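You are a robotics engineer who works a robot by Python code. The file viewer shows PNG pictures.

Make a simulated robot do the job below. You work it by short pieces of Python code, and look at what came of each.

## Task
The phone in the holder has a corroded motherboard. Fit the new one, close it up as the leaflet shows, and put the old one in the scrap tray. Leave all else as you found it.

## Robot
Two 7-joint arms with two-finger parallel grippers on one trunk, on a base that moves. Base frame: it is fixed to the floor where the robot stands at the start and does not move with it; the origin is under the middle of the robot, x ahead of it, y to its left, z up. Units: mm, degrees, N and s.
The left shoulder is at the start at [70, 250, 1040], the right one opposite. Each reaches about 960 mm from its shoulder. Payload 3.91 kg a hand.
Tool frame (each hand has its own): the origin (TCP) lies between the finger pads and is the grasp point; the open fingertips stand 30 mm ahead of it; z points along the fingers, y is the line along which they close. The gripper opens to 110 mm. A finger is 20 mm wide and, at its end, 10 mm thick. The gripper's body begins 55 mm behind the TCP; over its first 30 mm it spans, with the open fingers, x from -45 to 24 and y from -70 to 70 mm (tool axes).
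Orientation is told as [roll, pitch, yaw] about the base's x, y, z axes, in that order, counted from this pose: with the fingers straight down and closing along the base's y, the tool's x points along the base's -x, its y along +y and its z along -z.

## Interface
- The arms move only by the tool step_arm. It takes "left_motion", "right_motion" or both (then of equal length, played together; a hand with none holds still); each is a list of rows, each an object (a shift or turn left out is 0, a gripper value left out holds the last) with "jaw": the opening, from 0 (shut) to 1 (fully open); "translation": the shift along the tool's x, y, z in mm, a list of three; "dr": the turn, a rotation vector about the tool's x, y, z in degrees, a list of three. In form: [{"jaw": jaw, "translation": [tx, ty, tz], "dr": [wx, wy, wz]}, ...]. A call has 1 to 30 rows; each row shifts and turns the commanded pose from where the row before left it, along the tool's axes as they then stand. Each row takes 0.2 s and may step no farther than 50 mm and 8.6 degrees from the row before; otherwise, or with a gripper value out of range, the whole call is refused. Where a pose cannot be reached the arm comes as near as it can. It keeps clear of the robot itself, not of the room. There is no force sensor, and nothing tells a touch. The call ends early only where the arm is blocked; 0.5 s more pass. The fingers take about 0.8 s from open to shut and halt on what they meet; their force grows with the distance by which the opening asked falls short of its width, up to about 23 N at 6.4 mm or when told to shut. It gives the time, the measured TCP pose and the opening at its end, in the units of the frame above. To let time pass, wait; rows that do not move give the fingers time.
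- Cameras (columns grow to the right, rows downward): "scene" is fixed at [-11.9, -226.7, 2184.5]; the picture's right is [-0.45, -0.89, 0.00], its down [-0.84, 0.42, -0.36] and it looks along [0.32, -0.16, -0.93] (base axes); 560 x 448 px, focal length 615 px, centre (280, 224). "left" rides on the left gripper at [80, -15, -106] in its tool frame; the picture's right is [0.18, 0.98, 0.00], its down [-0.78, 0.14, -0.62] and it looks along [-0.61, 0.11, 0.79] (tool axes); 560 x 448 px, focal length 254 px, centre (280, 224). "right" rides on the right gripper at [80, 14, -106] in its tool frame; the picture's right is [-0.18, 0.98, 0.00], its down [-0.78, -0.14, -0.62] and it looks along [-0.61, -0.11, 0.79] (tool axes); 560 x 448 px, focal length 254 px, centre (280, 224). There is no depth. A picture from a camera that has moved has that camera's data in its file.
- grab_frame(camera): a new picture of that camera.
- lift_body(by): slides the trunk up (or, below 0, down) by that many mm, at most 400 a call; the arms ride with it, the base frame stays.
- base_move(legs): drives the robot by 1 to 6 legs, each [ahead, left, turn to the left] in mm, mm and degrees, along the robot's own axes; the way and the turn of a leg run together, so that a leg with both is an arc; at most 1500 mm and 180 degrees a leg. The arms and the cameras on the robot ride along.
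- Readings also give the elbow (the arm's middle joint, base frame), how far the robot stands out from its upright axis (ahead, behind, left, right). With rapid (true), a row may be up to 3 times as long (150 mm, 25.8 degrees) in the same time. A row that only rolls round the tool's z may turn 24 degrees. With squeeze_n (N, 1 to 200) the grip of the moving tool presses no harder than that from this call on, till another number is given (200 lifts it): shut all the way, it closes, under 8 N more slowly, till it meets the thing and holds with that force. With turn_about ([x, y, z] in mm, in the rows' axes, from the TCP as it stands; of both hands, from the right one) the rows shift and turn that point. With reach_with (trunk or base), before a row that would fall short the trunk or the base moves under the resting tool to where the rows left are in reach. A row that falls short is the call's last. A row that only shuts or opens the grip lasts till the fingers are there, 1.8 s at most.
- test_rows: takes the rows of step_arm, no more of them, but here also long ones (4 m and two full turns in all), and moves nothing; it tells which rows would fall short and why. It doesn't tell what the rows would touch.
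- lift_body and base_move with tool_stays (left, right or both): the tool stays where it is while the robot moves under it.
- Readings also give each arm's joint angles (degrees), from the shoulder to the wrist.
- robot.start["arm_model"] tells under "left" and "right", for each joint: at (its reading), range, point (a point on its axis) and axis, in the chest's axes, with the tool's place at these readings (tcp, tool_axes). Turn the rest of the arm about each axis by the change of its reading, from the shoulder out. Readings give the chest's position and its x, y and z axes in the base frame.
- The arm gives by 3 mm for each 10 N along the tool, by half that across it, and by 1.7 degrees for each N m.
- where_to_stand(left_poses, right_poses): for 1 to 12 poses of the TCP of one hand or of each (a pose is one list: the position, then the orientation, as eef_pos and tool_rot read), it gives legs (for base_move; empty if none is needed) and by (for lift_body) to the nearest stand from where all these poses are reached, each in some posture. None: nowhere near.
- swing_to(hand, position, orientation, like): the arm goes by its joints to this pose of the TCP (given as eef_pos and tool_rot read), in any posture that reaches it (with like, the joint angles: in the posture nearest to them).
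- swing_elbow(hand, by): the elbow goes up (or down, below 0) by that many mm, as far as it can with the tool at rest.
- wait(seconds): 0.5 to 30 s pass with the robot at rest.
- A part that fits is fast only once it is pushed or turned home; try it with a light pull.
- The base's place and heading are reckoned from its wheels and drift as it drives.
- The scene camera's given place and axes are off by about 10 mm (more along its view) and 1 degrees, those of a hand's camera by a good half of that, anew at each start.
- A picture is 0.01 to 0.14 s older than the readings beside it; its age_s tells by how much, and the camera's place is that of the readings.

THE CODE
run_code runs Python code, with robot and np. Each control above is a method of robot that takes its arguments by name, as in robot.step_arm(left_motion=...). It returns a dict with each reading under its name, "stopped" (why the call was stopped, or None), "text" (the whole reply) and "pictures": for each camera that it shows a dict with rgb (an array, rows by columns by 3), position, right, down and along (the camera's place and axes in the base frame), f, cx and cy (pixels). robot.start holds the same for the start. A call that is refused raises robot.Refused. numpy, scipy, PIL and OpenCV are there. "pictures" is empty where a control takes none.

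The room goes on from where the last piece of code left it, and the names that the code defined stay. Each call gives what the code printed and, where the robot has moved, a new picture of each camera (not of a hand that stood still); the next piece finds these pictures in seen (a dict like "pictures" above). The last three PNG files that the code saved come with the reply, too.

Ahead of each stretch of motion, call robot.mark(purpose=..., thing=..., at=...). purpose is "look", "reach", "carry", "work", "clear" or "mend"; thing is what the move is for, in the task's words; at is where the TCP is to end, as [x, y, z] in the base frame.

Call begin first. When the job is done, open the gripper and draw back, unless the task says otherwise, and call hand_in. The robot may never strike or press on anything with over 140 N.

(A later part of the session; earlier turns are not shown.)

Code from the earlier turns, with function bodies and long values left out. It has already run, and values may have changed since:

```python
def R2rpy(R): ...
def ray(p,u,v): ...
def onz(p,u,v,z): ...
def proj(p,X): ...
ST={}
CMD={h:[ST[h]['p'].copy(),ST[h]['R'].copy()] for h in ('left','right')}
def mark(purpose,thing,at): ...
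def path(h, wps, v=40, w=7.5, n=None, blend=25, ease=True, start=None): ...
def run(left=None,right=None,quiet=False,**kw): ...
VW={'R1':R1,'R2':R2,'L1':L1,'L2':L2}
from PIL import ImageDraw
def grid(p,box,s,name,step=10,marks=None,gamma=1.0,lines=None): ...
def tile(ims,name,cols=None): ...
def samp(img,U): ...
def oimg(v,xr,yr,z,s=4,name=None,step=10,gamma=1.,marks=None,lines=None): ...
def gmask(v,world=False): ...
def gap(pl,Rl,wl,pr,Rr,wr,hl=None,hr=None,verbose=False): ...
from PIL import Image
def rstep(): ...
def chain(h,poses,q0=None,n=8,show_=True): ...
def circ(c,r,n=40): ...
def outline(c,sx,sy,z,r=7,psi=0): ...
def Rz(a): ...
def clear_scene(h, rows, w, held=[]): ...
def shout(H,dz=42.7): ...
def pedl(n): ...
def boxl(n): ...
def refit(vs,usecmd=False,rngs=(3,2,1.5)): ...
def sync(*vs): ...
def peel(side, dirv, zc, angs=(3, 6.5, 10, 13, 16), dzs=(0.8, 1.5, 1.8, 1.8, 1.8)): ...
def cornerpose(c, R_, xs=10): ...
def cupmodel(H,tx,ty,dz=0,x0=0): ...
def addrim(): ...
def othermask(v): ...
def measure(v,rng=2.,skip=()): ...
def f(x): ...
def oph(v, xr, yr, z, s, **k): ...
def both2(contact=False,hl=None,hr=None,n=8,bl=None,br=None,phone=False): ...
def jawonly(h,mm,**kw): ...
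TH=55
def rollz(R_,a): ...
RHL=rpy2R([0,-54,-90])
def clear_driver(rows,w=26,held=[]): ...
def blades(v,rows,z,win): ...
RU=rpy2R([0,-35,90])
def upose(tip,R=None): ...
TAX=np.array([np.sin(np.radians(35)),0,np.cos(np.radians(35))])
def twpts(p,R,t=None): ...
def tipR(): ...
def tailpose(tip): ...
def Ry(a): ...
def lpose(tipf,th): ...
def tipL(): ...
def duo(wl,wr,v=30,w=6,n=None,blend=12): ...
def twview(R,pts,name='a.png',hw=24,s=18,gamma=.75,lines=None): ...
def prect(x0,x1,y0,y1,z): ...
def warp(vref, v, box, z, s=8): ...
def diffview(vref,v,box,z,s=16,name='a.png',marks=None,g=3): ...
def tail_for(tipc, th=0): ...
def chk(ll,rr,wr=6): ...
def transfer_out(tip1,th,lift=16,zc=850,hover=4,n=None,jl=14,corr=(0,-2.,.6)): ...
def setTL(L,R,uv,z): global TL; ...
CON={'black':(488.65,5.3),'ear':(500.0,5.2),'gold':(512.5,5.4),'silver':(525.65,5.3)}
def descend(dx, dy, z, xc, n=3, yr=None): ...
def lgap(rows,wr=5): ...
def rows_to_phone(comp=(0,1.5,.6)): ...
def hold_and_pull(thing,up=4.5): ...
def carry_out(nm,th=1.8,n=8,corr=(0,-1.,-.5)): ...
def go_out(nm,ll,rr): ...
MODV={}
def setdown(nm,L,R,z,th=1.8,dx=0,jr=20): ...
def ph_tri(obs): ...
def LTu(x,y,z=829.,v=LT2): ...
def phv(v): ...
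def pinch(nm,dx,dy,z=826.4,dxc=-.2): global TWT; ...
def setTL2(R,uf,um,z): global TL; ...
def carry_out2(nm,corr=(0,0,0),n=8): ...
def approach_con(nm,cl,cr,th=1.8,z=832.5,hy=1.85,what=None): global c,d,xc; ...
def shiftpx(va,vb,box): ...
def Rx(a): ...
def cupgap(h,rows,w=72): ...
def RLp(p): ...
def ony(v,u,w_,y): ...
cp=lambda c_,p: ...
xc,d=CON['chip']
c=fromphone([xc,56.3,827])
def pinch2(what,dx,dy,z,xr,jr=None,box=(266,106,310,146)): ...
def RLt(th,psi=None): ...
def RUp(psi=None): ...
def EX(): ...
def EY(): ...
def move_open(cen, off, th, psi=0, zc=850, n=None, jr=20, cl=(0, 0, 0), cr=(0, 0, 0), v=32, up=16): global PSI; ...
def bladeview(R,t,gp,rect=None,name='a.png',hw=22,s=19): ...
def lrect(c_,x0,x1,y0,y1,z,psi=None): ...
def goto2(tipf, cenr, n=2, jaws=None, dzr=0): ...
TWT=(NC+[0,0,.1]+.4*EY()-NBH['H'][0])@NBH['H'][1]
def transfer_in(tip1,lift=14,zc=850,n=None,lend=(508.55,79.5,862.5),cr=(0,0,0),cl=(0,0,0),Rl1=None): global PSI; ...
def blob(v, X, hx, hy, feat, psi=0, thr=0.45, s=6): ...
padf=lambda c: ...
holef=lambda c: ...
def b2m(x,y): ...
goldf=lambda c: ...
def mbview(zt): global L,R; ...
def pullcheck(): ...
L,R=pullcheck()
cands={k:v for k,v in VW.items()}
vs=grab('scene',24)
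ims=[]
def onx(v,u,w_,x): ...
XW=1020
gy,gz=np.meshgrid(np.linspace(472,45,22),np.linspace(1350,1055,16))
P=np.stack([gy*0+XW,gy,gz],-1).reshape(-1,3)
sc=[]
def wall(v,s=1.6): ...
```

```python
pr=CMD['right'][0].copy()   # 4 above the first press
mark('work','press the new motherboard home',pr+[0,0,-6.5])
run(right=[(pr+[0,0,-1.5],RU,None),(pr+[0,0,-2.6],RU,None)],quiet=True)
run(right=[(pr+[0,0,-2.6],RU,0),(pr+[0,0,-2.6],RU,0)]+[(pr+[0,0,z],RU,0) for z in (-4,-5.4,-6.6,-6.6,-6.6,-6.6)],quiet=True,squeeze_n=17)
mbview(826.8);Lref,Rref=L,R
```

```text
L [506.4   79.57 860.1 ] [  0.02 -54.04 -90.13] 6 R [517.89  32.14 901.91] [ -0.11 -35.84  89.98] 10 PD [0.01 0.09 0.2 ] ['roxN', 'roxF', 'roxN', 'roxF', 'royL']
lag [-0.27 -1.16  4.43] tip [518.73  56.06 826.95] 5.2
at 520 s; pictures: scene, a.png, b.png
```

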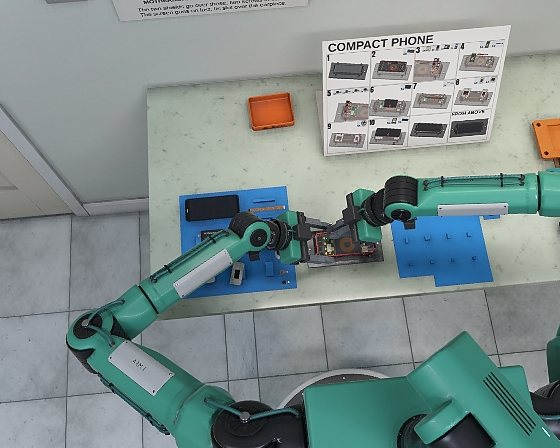

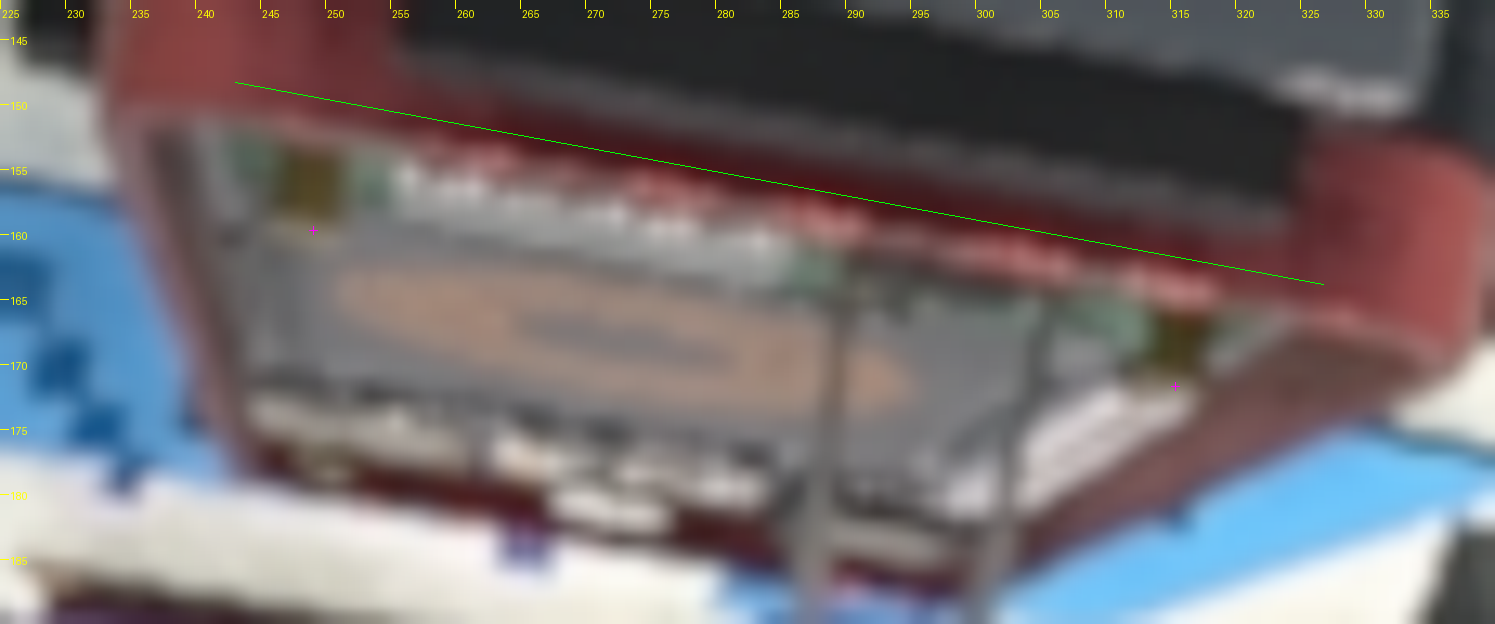

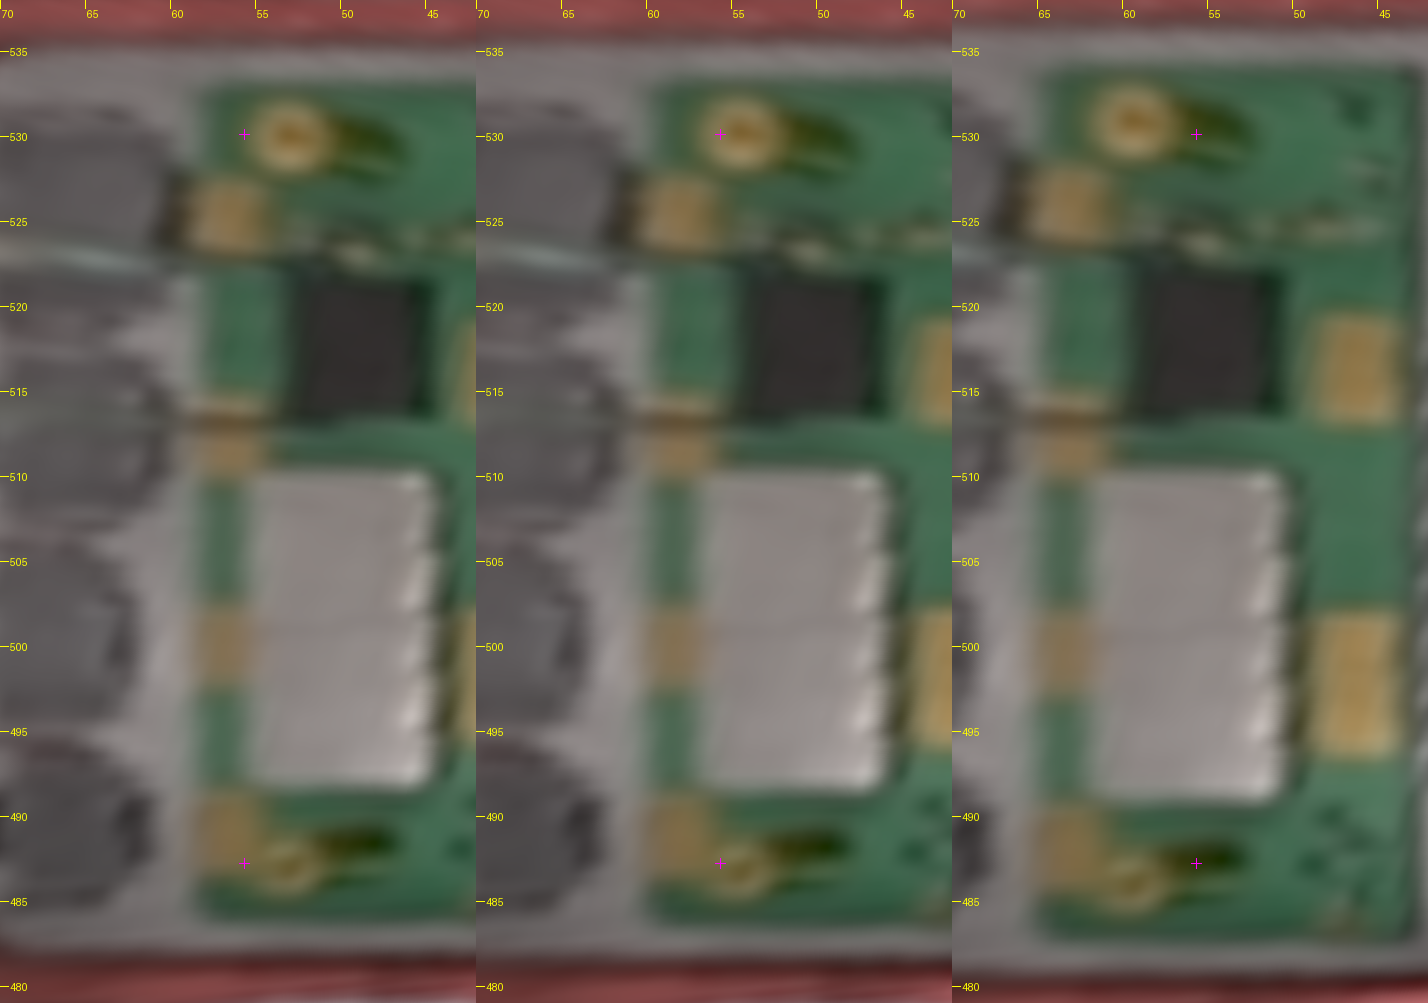

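```python
pr=CMD['right'][0].copy()
mark('work','try the new motherboard with a light pull',pr+[0,0,5.7])
run(right=[(pr+[0,0,z],RU,None) for z in (2.2,4.2,5,5.7)],quiet=True)
L,R=pullcheck()
tile([grid(Lref,(225,135,345,190),12,None,step=5,gamma=.7),grid(L,(225,135,345,190),12,None,step=5,gamma=.7)],'a.png',cols=1)
```

```text
phone in L [(array([-0.19, -0.45], dtype=float32), 0.971), (array([-0.9 , -0.65], dtype=float32), 0.995)] holder (array([-0.52, -1.46], dtype=float32), 0.896)
phone in R (array([-1.06, -1.78], dtype=float32), 0.99) part in R (array([-1.08, -0.  ], dtype=float32), 0.952)
at 521 s; pictures: scene, a.png
```

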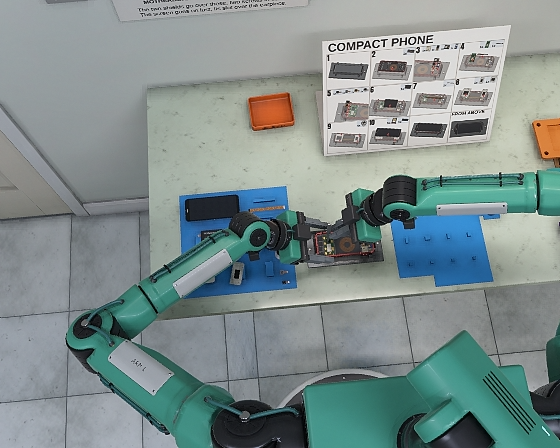

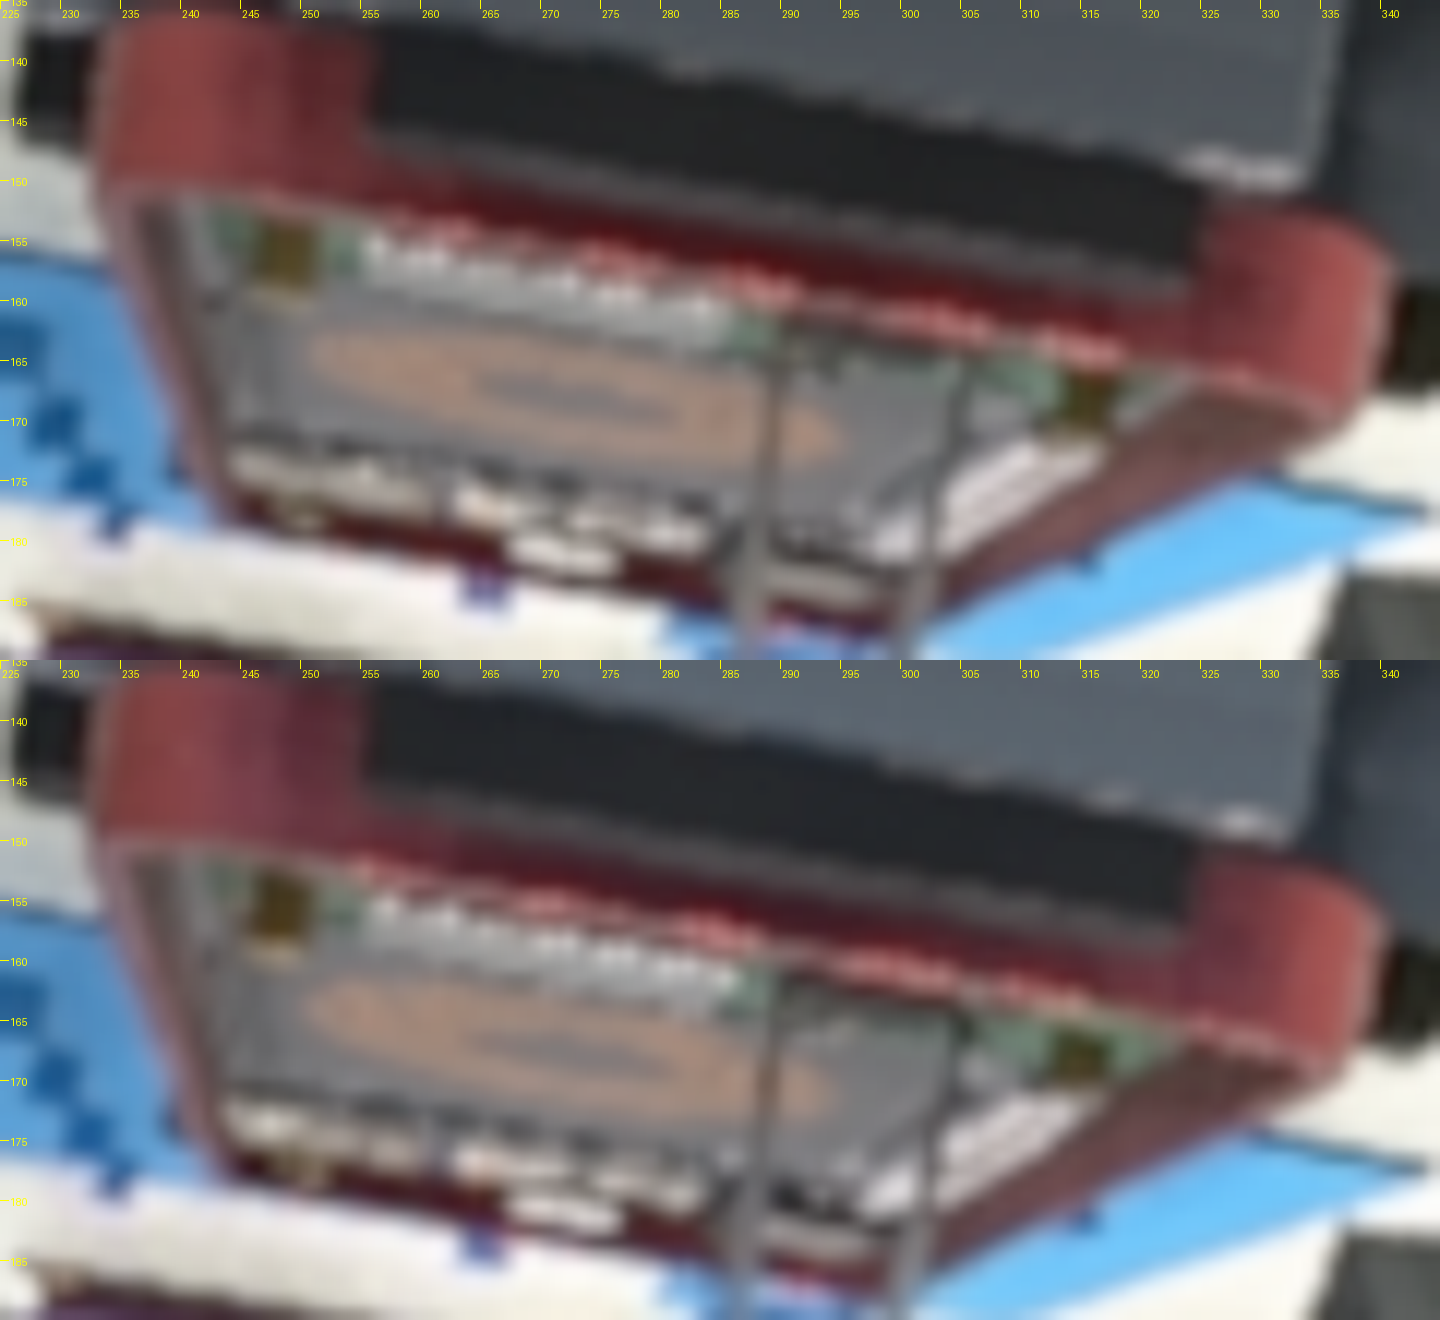

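```python
def rows_to_tail(tipc,th,comp=(0,-1.2,.2),n=None):
    s0=CMD['left'][0].copy();pt=tail_for(tipc,th)+comp
    return path('left',[(np.array([(s0[0]+2*pt[0])/3,max(pt[1]+17,s0[1]+4),pt[2]-45]),RHL,72),(pt+[0,10,0],RLt(th),40),(pt,RLt(th),14)],v=28,blend=14,n=n)
pr=CMD['right'][0].copy()
tc=np.array([518.2,56.3,826.9])
ll=rows_to_tail(tc,2.4);rr=[(pr+[0,0,-1.2],RU,None),(pr+[0,0,-2.2],RU,None)]
print(lgap(ll))
mark('reach',"tweezers' tail",ll[-1][0])
run(left=ll,right=rr,quiet=True)
L,R=both2(contact='right');print('arrive',L['H'][0]-CMD['left'][0],R['H'][0]-CMD['right'][0]);t=R['H'][0]+R['H'][1]@TWT;ax=-R['H'][1]@TAX;print(t,tail_for(t,2.4))
tile([grid(L,(250,130,310,210),10,None,marks=[proj(L,t+ax*s) for s in (100,107,111,120)]),grid(R,(255,100,345,150),12,None,step=5,gamma=.75,marks=[proj(R,t)])],'a.png')
```

```text
[18, 16, 16, 21, 26, 18]
L [517.66  74.52 964.84] [  3.78 -54.12 -93.02] 7 R [517.86  33.52 902.08] [  0.01 -35.42  89.95] 13 PD [0.03 0.06 0.23] ['roxN', 'roxF', 'royR', 'roxN', 'roxF', 'royL']
arrive [0.53 1.03 1.04] [-0.3   0.22  1.1 ]
[518.56  56.88 826.94] [517.48  75.27 963.65]
at 523 s; pictures: scene, left
```

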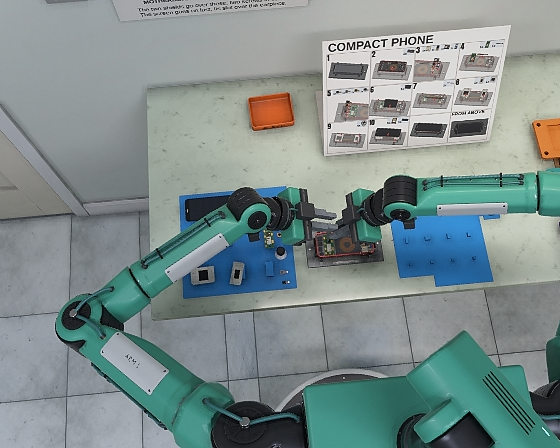

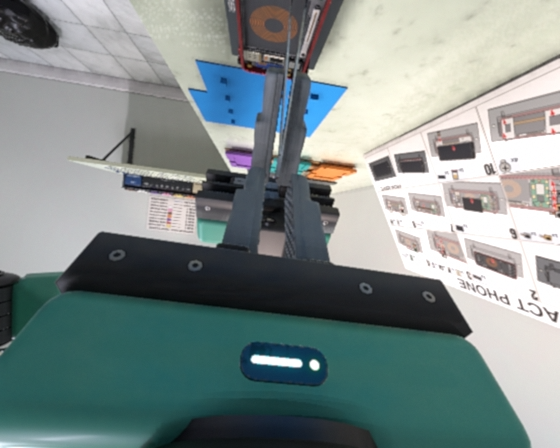

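```python
sync(L)
pt=tail_for(t,2.4)
run(left=[(pt,RLt(2.4),8),(pt,RLt(2.4),0),(pt,RLt(2.4),0)],quiet=True);print(ST['left']['w'])
mark('work','press the new motherboard home',CMD['right'][0])
jawonly('right',10,squeeze_n=200)
run(left=[(pt+[0,0,z],RLt(2.4),None) for z in (-1.4,-2.7,-2.7)],quiet=True)
La,Ra=both2(contact='left');print('lag',La['H'][0]-CMD['left'][0]);sync(Ra)
TL=(np.array([522.8,56.6,826.9])-La['H'][0])@La['H'][1];print(TL)
MB1=Ra
tile([grid(Ra,(255,100,345,150),12,None,step=5,gamma=.75,marks=[proj(Ra,La['H'][0]+La['H'][1]@TL+[.55,-.75,0])])],'a.png')
for nm in ('silver','gold','ear','black'):
    v=MODV[nm]['view'];print(nm,MODV[nm]['tip'])
MOD={'silver':dict(c=(526.0,75.3),s=(11.7,11.9),h=4.2),'gold':dict(c=(512.7,75.25),s=(10.2,10.0),h=4.0),'ear':dict(c=(499.85,76.7),s=(10.35,8.6),h=3.2),'black':dict(c=(488.55,75.7),s=(8,8),h=3.3)}
ims=[]
for nm in MOD:
    m=MOD[nm];m['mat']=np.r_[MODV[nm]['tip'][:2]+np.array(m['c'])-[CON[nm][0],64.6],802.9];c_=m['mat']
    ims.append(oimg(MODV[nm]['view'],(c_[0]-12,c_[0]+12),(c_[1]-16,c_[1]+10),802.9+m['h'],16,gamma=.7,step=5,lines=[lrect(c_,-m['s'][0]/2,m['s'][0]/2,-m['s'][1]/2,m['s'][1]/2,0,0)]))
tile(ims,'b.png')
```

```text
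1.1
right jaw 10 w 10.2 dt 0.6
L [517.32  74.96 965.3 ] [  4.4  -54.19 -93.57] 7 R [517.77  34.18 901.68] [  0.06 -34.85  89.88] 14 PD [0.03 0.03 0.23] ['roxN', 'roxF', 'royR', 'roxN', 'roxF', 'royL']
lag [-0.17 -0.31  4.36]
[101.71  -0.74  95.79]
silver [578.33 157.99 804.82]
gold [551.87 158.36 803.65]
ear [458.9  159.08 803.92]
black [434.19 158.62 805.06]
at 525 s; pictures: scene, right, left, a.png, b.png
```

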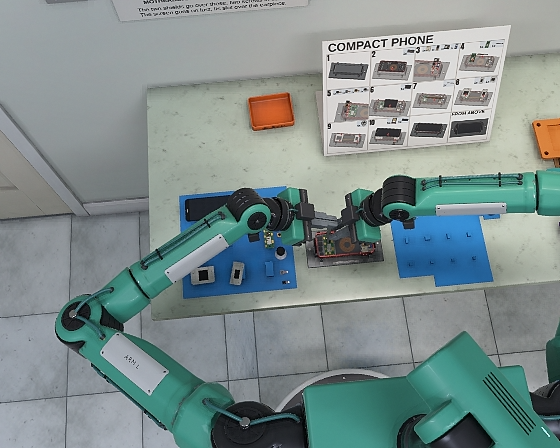

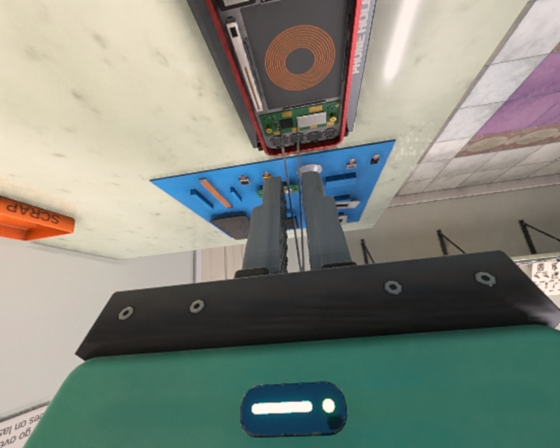

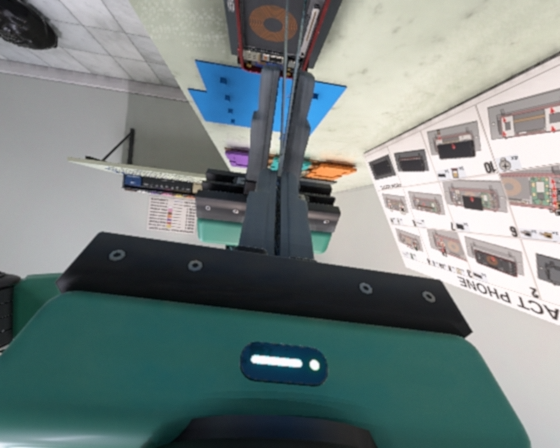

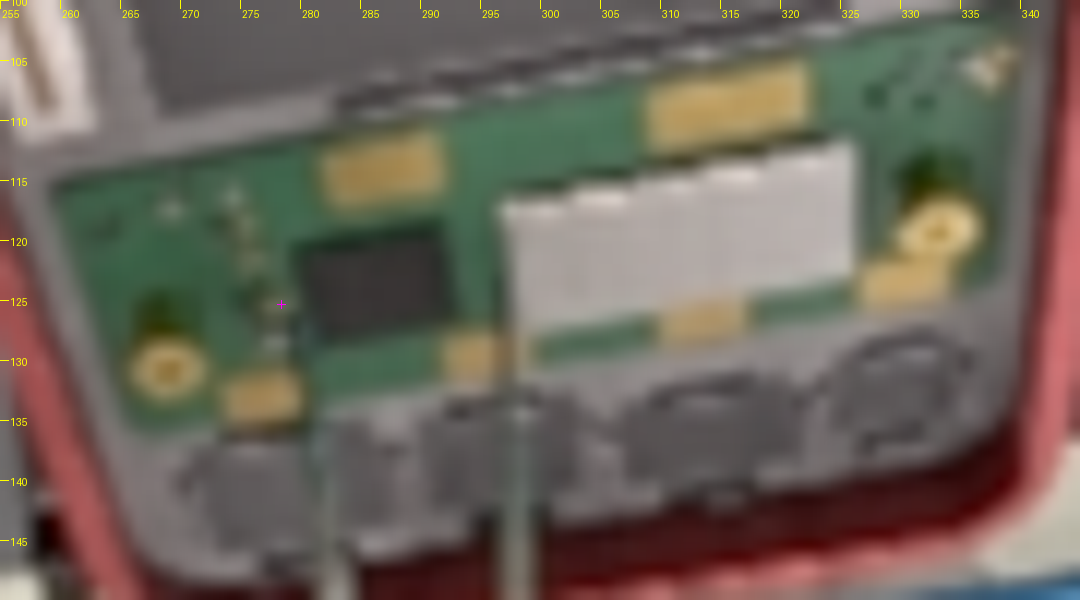

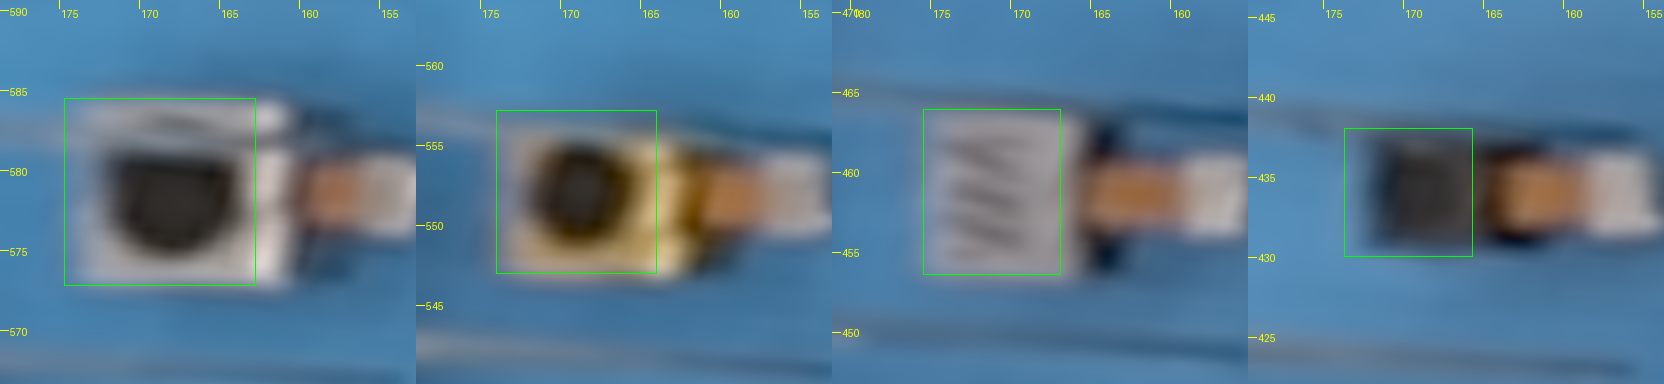

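```python
for nm in MOD: MOD[nm]['mat'][1]-=1.0
def approach_mod(nm,cl=(0,0,0),cr=(0,0,0)):
    global d,c,TH
    m=MOD[nm];d=m['s'][0];c=m['mat'].copy();TH=np.degrees((d/2+.8)/111)
    ll,rr=move_open(c+[0,0,m['h']+3],d/2+1.0,TH,cl=cl,cr=cr,zc=850,up=17)
    print([round(gap(a[0],a[1],1,b[0],b[1],20)) for a,b in zip(ll,rr)],[np.round(a[0]+a[1]@TL) for a in ll])
    mark('reach','%s module, with the tweezers'%nm,rr[-1][0])
    run(left=ll,right=rr,quiet=True)
    L,R=both2();print('arrive',L['H'][0]-CMD['left'][0],R['H'][0]-CMD['right'][0])
    sync(L,R);t=tipL();print('tip rel',t-c,'want x',d/2+.7,'right',tipR()-c)
    bladeview(R,t,13.8,rect=[lrect(c,-d/2,d/2,-m['s'][1]/2,m['s'][1]/2,802.9+m['h'])])
    return L,R
L,R=approach_mod('silver',(-.7,0,-.5),(-.3,-.5,1))
```

```text
[20, 19, 19, 19, 19, 18, 18] [array([525.,  62., 834.]), array([536.,  82., 845.]), array([550., 105., 848.]), array([563., 129., 846.]), array([576., 152., 841.]), array([583., 164., 823.]), array([585., 168., 810.])]
L [577.34 184.98 948.85] [  5.79 -53.7  -94.71] 8 R [578.23 144.44 886.12] [ -0.   -34.71  89.89] 14 PD [ 0.13 -0.07  0.18] ['roxN', 'rixF', 'riyL']
arrive [ 0.06 -0.43  0.87] [ 0.54  0.06 -0.28]
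tip rel [ 6.21 -0.43  7.57] want x 6.55 right [ 0.24 -0.44  7.92]
at 528 s; pictures: scene, right, left, a.png
```

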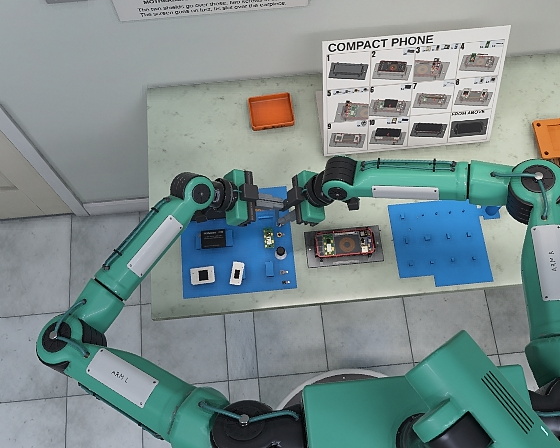

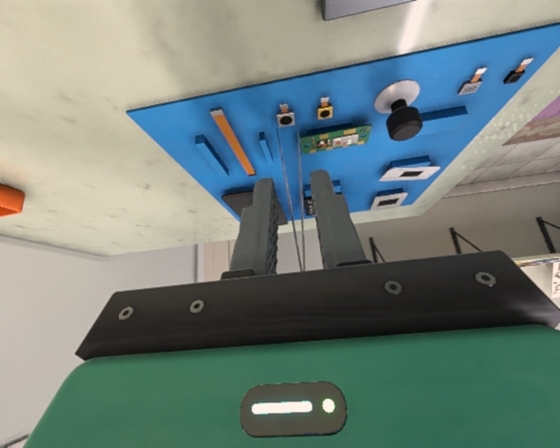

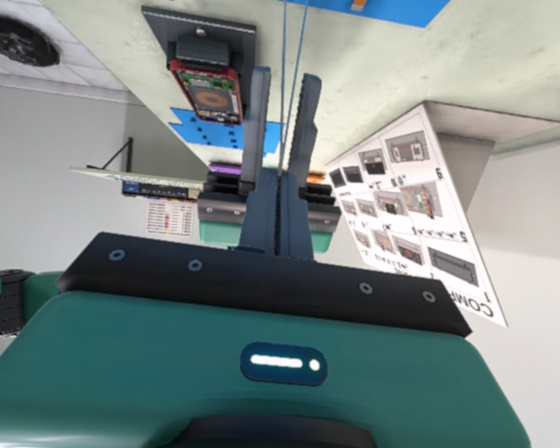

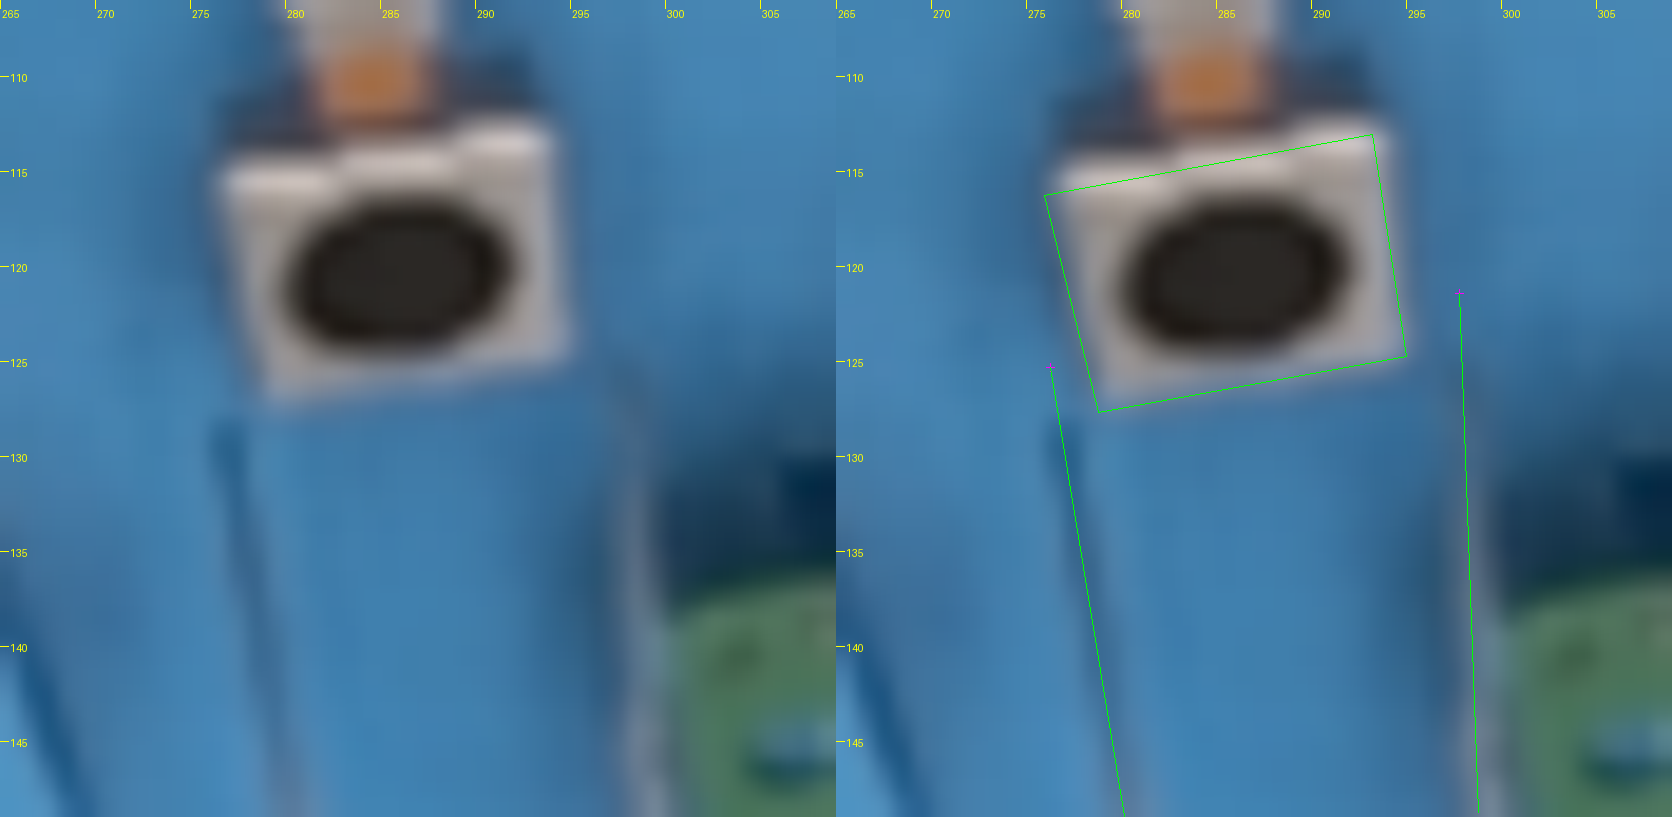

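```python
import inspect
L,R=both2()
from PIL import Image
Image.fromarray(np.clip(R['img'] if 'img' in R else R['rgb'],0,255).astype(np.uint8)).resize((1120,896),Image.BICUBIC).save('r.png')
Image.fromarray(np.clip(L['img'] if 'img' in L else L['rgb'],0,255).astype(np.uint8)).resize((1120,896),Image.BICUBIC).save('l.png')
print(R.keys())
```

```text
L [577.31 185.01 948.88] [  5.8  -53.7  -94.71] 8 R [578.25 144.44 886.11] [  0.   -34.71  89.89] 14 PD [ 0.13 -0.07  0.18] ['roxN', 'rixF', 'riyL']
dict_keys(['position', 'right', 'down', 'along', 'f', 'cx', 'cy', 'age_s', 'rgb', 'rgbf', 'tp', 'tR', 'w', 'cp', 'cR', 'cam', 'Hc', 'H0', 'H', 'held', 'other', 'lin', 'obs', 'dH', 'PD'])
at 528 s; pictures: r.png, l.png
```

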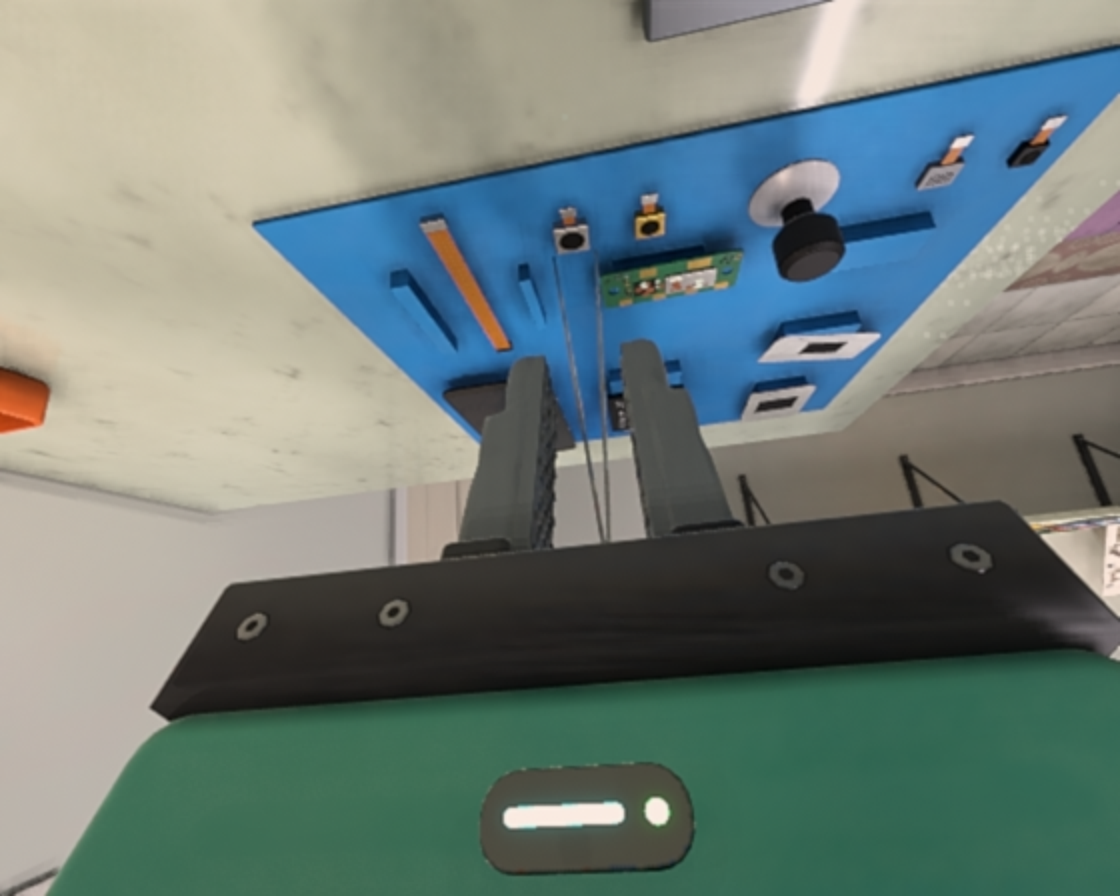

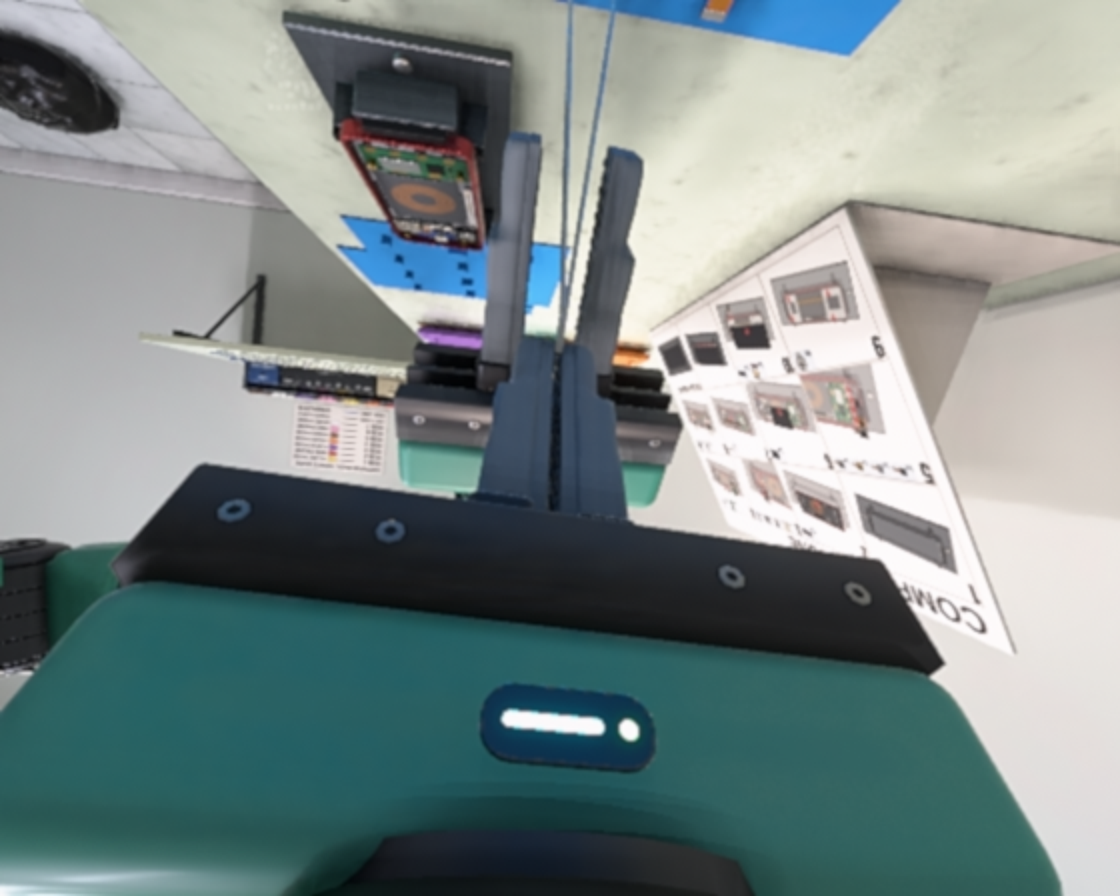

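```python
print(MODV['silver']['tip'])
m=MOD['silver']
t=tipL();print(t,c)
print(proj(R,t),proj(R,t+[-13.8,0,0]))
for z in (809,810.5,812,813):
    print(z,onz(R,276.9,128,z),onz(R,298,124.5,z))
bladeview(R,t,13.8,rect=[lrect(c,-d/2,d/2,-m['s'][1]/2,m['s'][1]/2,802.9+m['h'])])
```

```text
[578.33 157.99 804.82]
[584.9  167.26 810.47] [578.68 167.69 802.9 ]
[277.25 125.92] [297.13 122.31]
809 [585.68 171.18 809.  ] [570.72 171.51 809.  ]
810.5 [585.49 169.28 810.5 ] [570.72 169.6  810.5 ]
812 [585.3  167.39 812.  ] [570.71 167.7  812.  ]
813 [585.17 166.12 813.  ] [570.71 166.44 813.  ]
at 528 s; pictures: a.png
```

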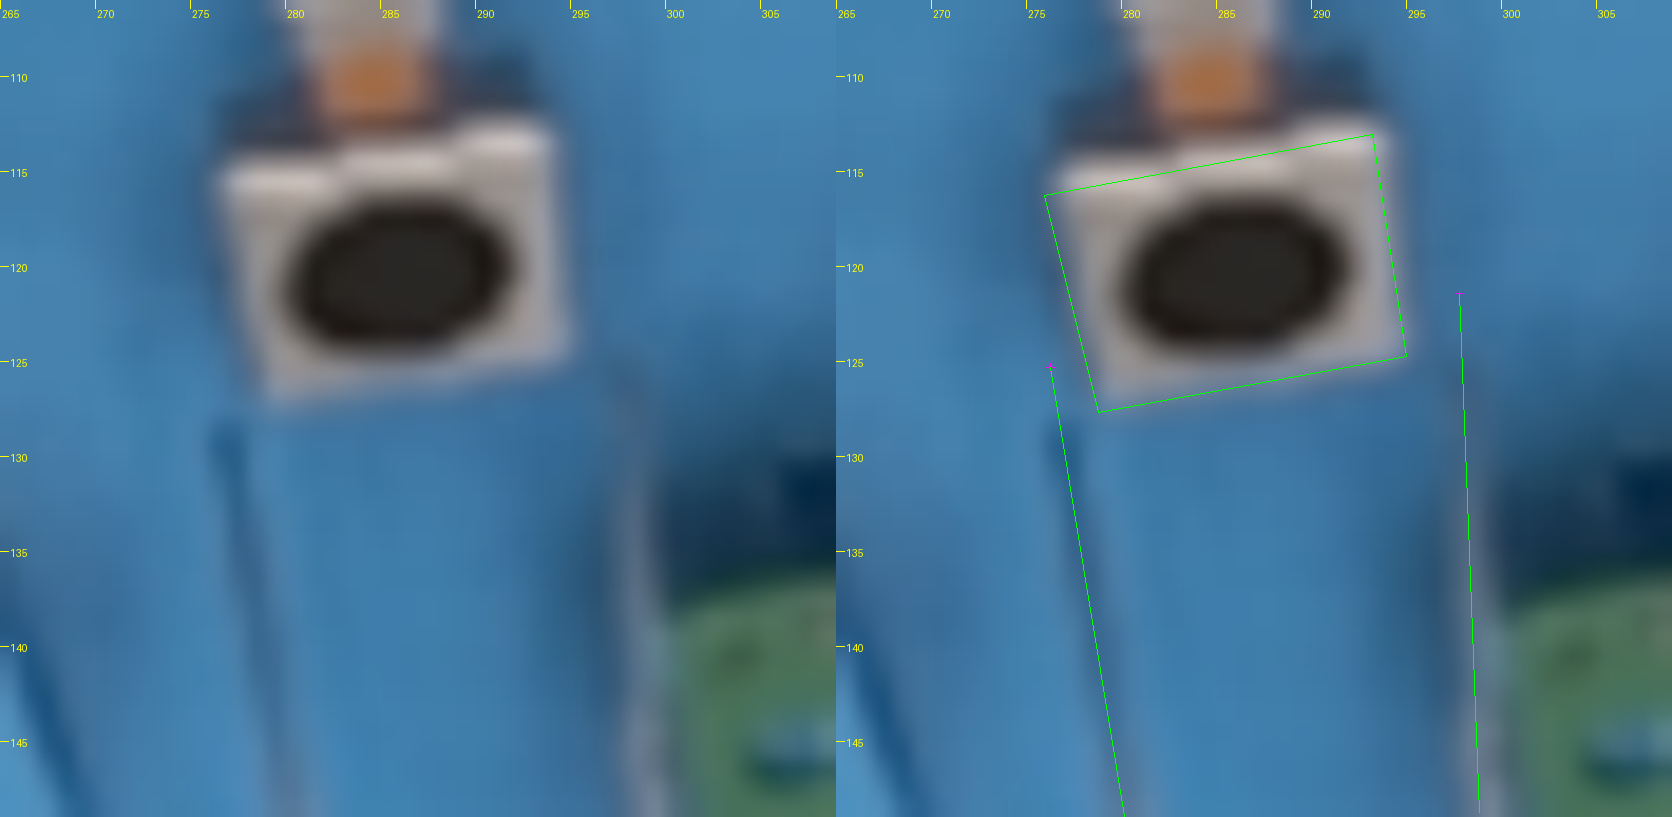

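```python
for i in range(250,262):
    if 'R%d'%i in VW:
        a,b=VW['L%d'%i],VW['R%d'%i]
        print(i,a['H'][0],R2rpy(a['H'][1]),round(a['w'],1),'|',b['H'][0],round(b['w'],1),b['H'][0]+b['H'][1]@TWT)
```

```text
250 [536.03 263.38 942.45] [   4.34  -53.75 -103.31] 1.2 | [533.47 222.66 882.94] 8.1 [537.93 245.14 807.66]
251 [536.1  263.38 940.32] [   4.28  -53.77 -103.26] 1.2 | [531.61 222.91 879.57] 8.0 [535.99 245.37 804.28]
252 [536.05 263.55 940.33] [   4.27  -53.83 -103.21] 1.2 | [531.08 223.1  879.3 ] 5.5 [535.67 245.49 804.  ]
253 [506.76  79.77 860.23] [ -0.01 -54.02 -90.14] 72.0 | [516.86  32.76 912.23] 5.5 [517.55  55.68 836.96]
254 [506.74  79.72 859.99] [  0.01 -54.05 -90.11] 72.0 | [518.76  34.2  907.98] 5.5 [519.44  57.08 832.69]
255 [506.72  79.63 860.08] [  0.02 -54.05 -90.12] 72.0 | [518.09  33.91 905.42] 5.5 [518.8   56.69 830.11]
256 [506.59  79.72 860.19] [  0.03 -54.04 -90.14] 72.0 | [518.16  33.11 902.31] 5.5 [518.91  56.36 827.14]
257 [506.4   79.57 860.1 ] [  0.02 -54.04 -90.13] 72.0 | [517.89  32.14 901.91] 5.2 [518.73  56.06 826.95]
258 [517.66  74.52 964.84] [  3.78 -54.12 -93.02] 14.4 | [517.86  33.52 902.08] 5.2 [518.56  56.88 826.94]
259 [517.32  74.96 965.3 ] [  4.4  -54.19 -93.57] 1.1 | [517.77  34.18 901.68] 10.2 [518.43  56.8  826.32]
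260 [577.34 184.98 948.85] [  5.79 -53.7  -94.71] 1.1 | [578.23 144.44 886.12] 20.6 [578.97 166.87 810.7 ]
261 [577.31 185.01 948.88] [  5.8  -53.7  -94.71] 1.1 | [578.25 144.44 886.11] 20.6 [578.98 166.87 810.69]
at 528 s; pictures: none, as the robot has not moved
```

```python
ims=[]
for i in (253,255,256,257,258,259):
    b=VW['R%d'%i];t=b['H'][0]+b['H'][1]@TWT
    ims.append(grid(b,(268,108,308,148),13,None,step=5,gamma=.75,marks=[proj(b,t)]))
tile(ims,'a.png',3)
ims=[]
for i in (253,255,256,257):
    a=VW['L%d'%i];b=VW['R%d'%i];t=b['H'][0]+b['H'][1]@TWT;u=proj(a,t).round().astype(int)
    ims.append(grid(a,(u[0]-20,u[1]-20,u[0]+20,u[1]+20),13,None,step=5,gamma=.75,marks=[proj(a,t)]))
tile(ims,'b.png',2)
```

```text
at 528 s; pictures: a.png, b.png
```

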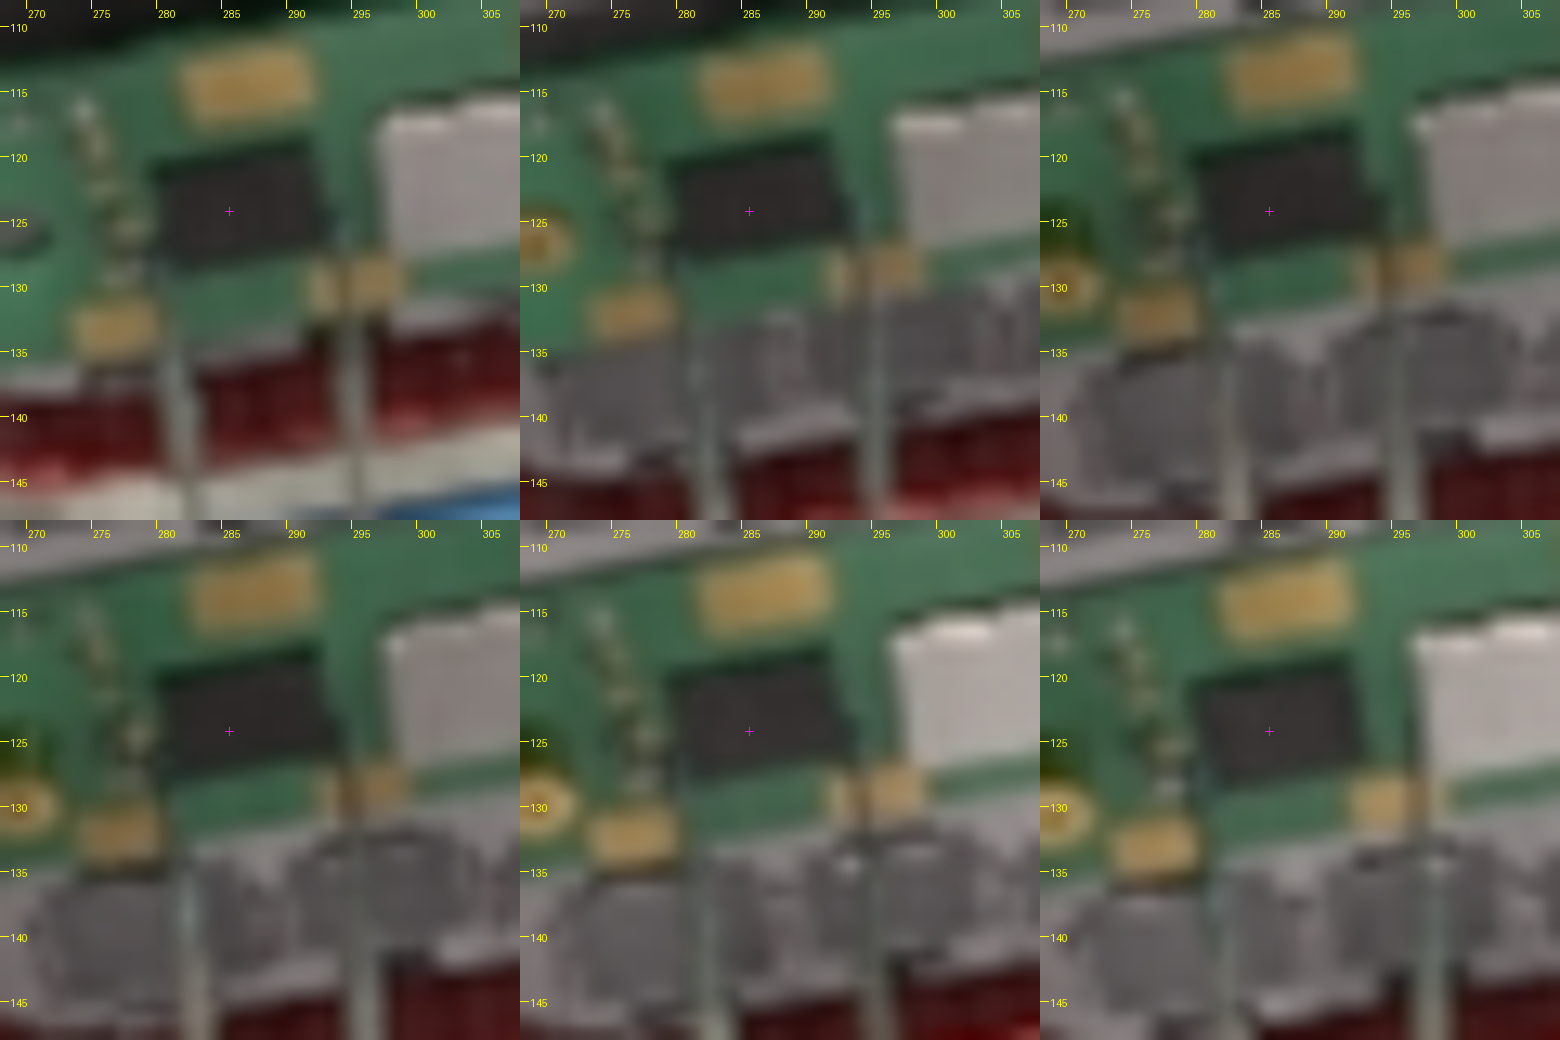

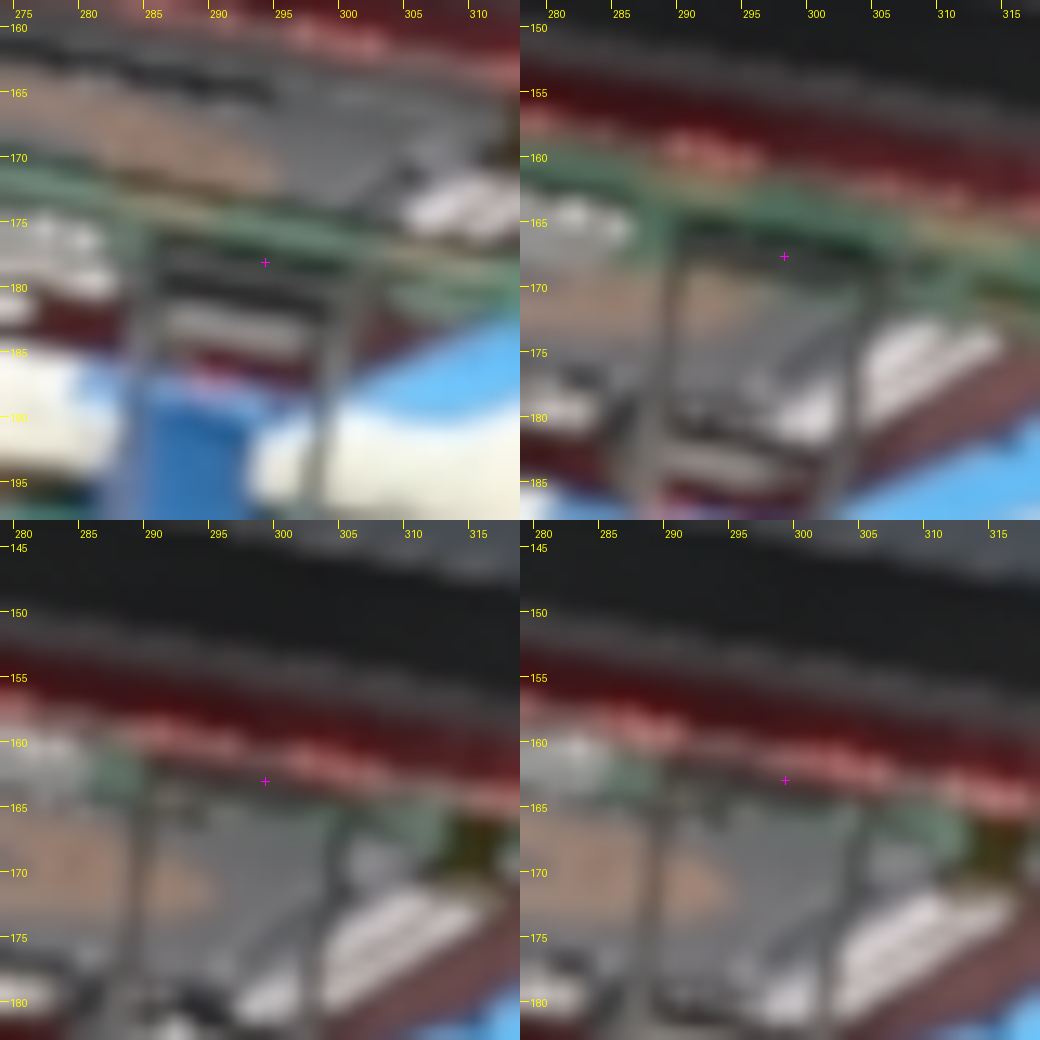

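```python
sync(L,R)
setTL2(R,(276.9,128),(298,124.5),810.47)
t=tipL();print(t)
c=np.array([578.4,167.7,802.9])
L,R=pinch2('silver module',0.0,167.7-t[1],804.6,578.4)
```

```text
fixed [584.94 170.07 810.47] from moving [585.02 170.27 810.57] TL [103.38  -0.63  93.45] tail [578.85 166.61 923.2 ]
[584.98 170.17 810.52]
L [577.47 182.18 942.3 ] [  5.65 -53.64 -94.65] 8 R [577.64 144.88 879.61] [  0.03 -34.71  89.85] 15 PD [ 0.07 -0.08  0.2 ] ['roxN', 'rixF', 'riyL']
tip [584.91 167.88 803.88] lag [ 0.16 -0.36 -0.65] [578.35 167.32 804.19]
right jaw 0 w 6.3 dt 0.5
L [577.44 182.11 942.32] [  5.61 -53.61 -94.62] 8 R [577.73 144.96 880.11] [  0.07 -34.66  89.82] 14 PD [ 0.04 -0.08  0.16] ['roxN', 'rixF', 'riyL']
[584.83 167.89 803.88] [578.39 167.32 804.67]
at 529 s; pictures: scene, right, left, a.png
```

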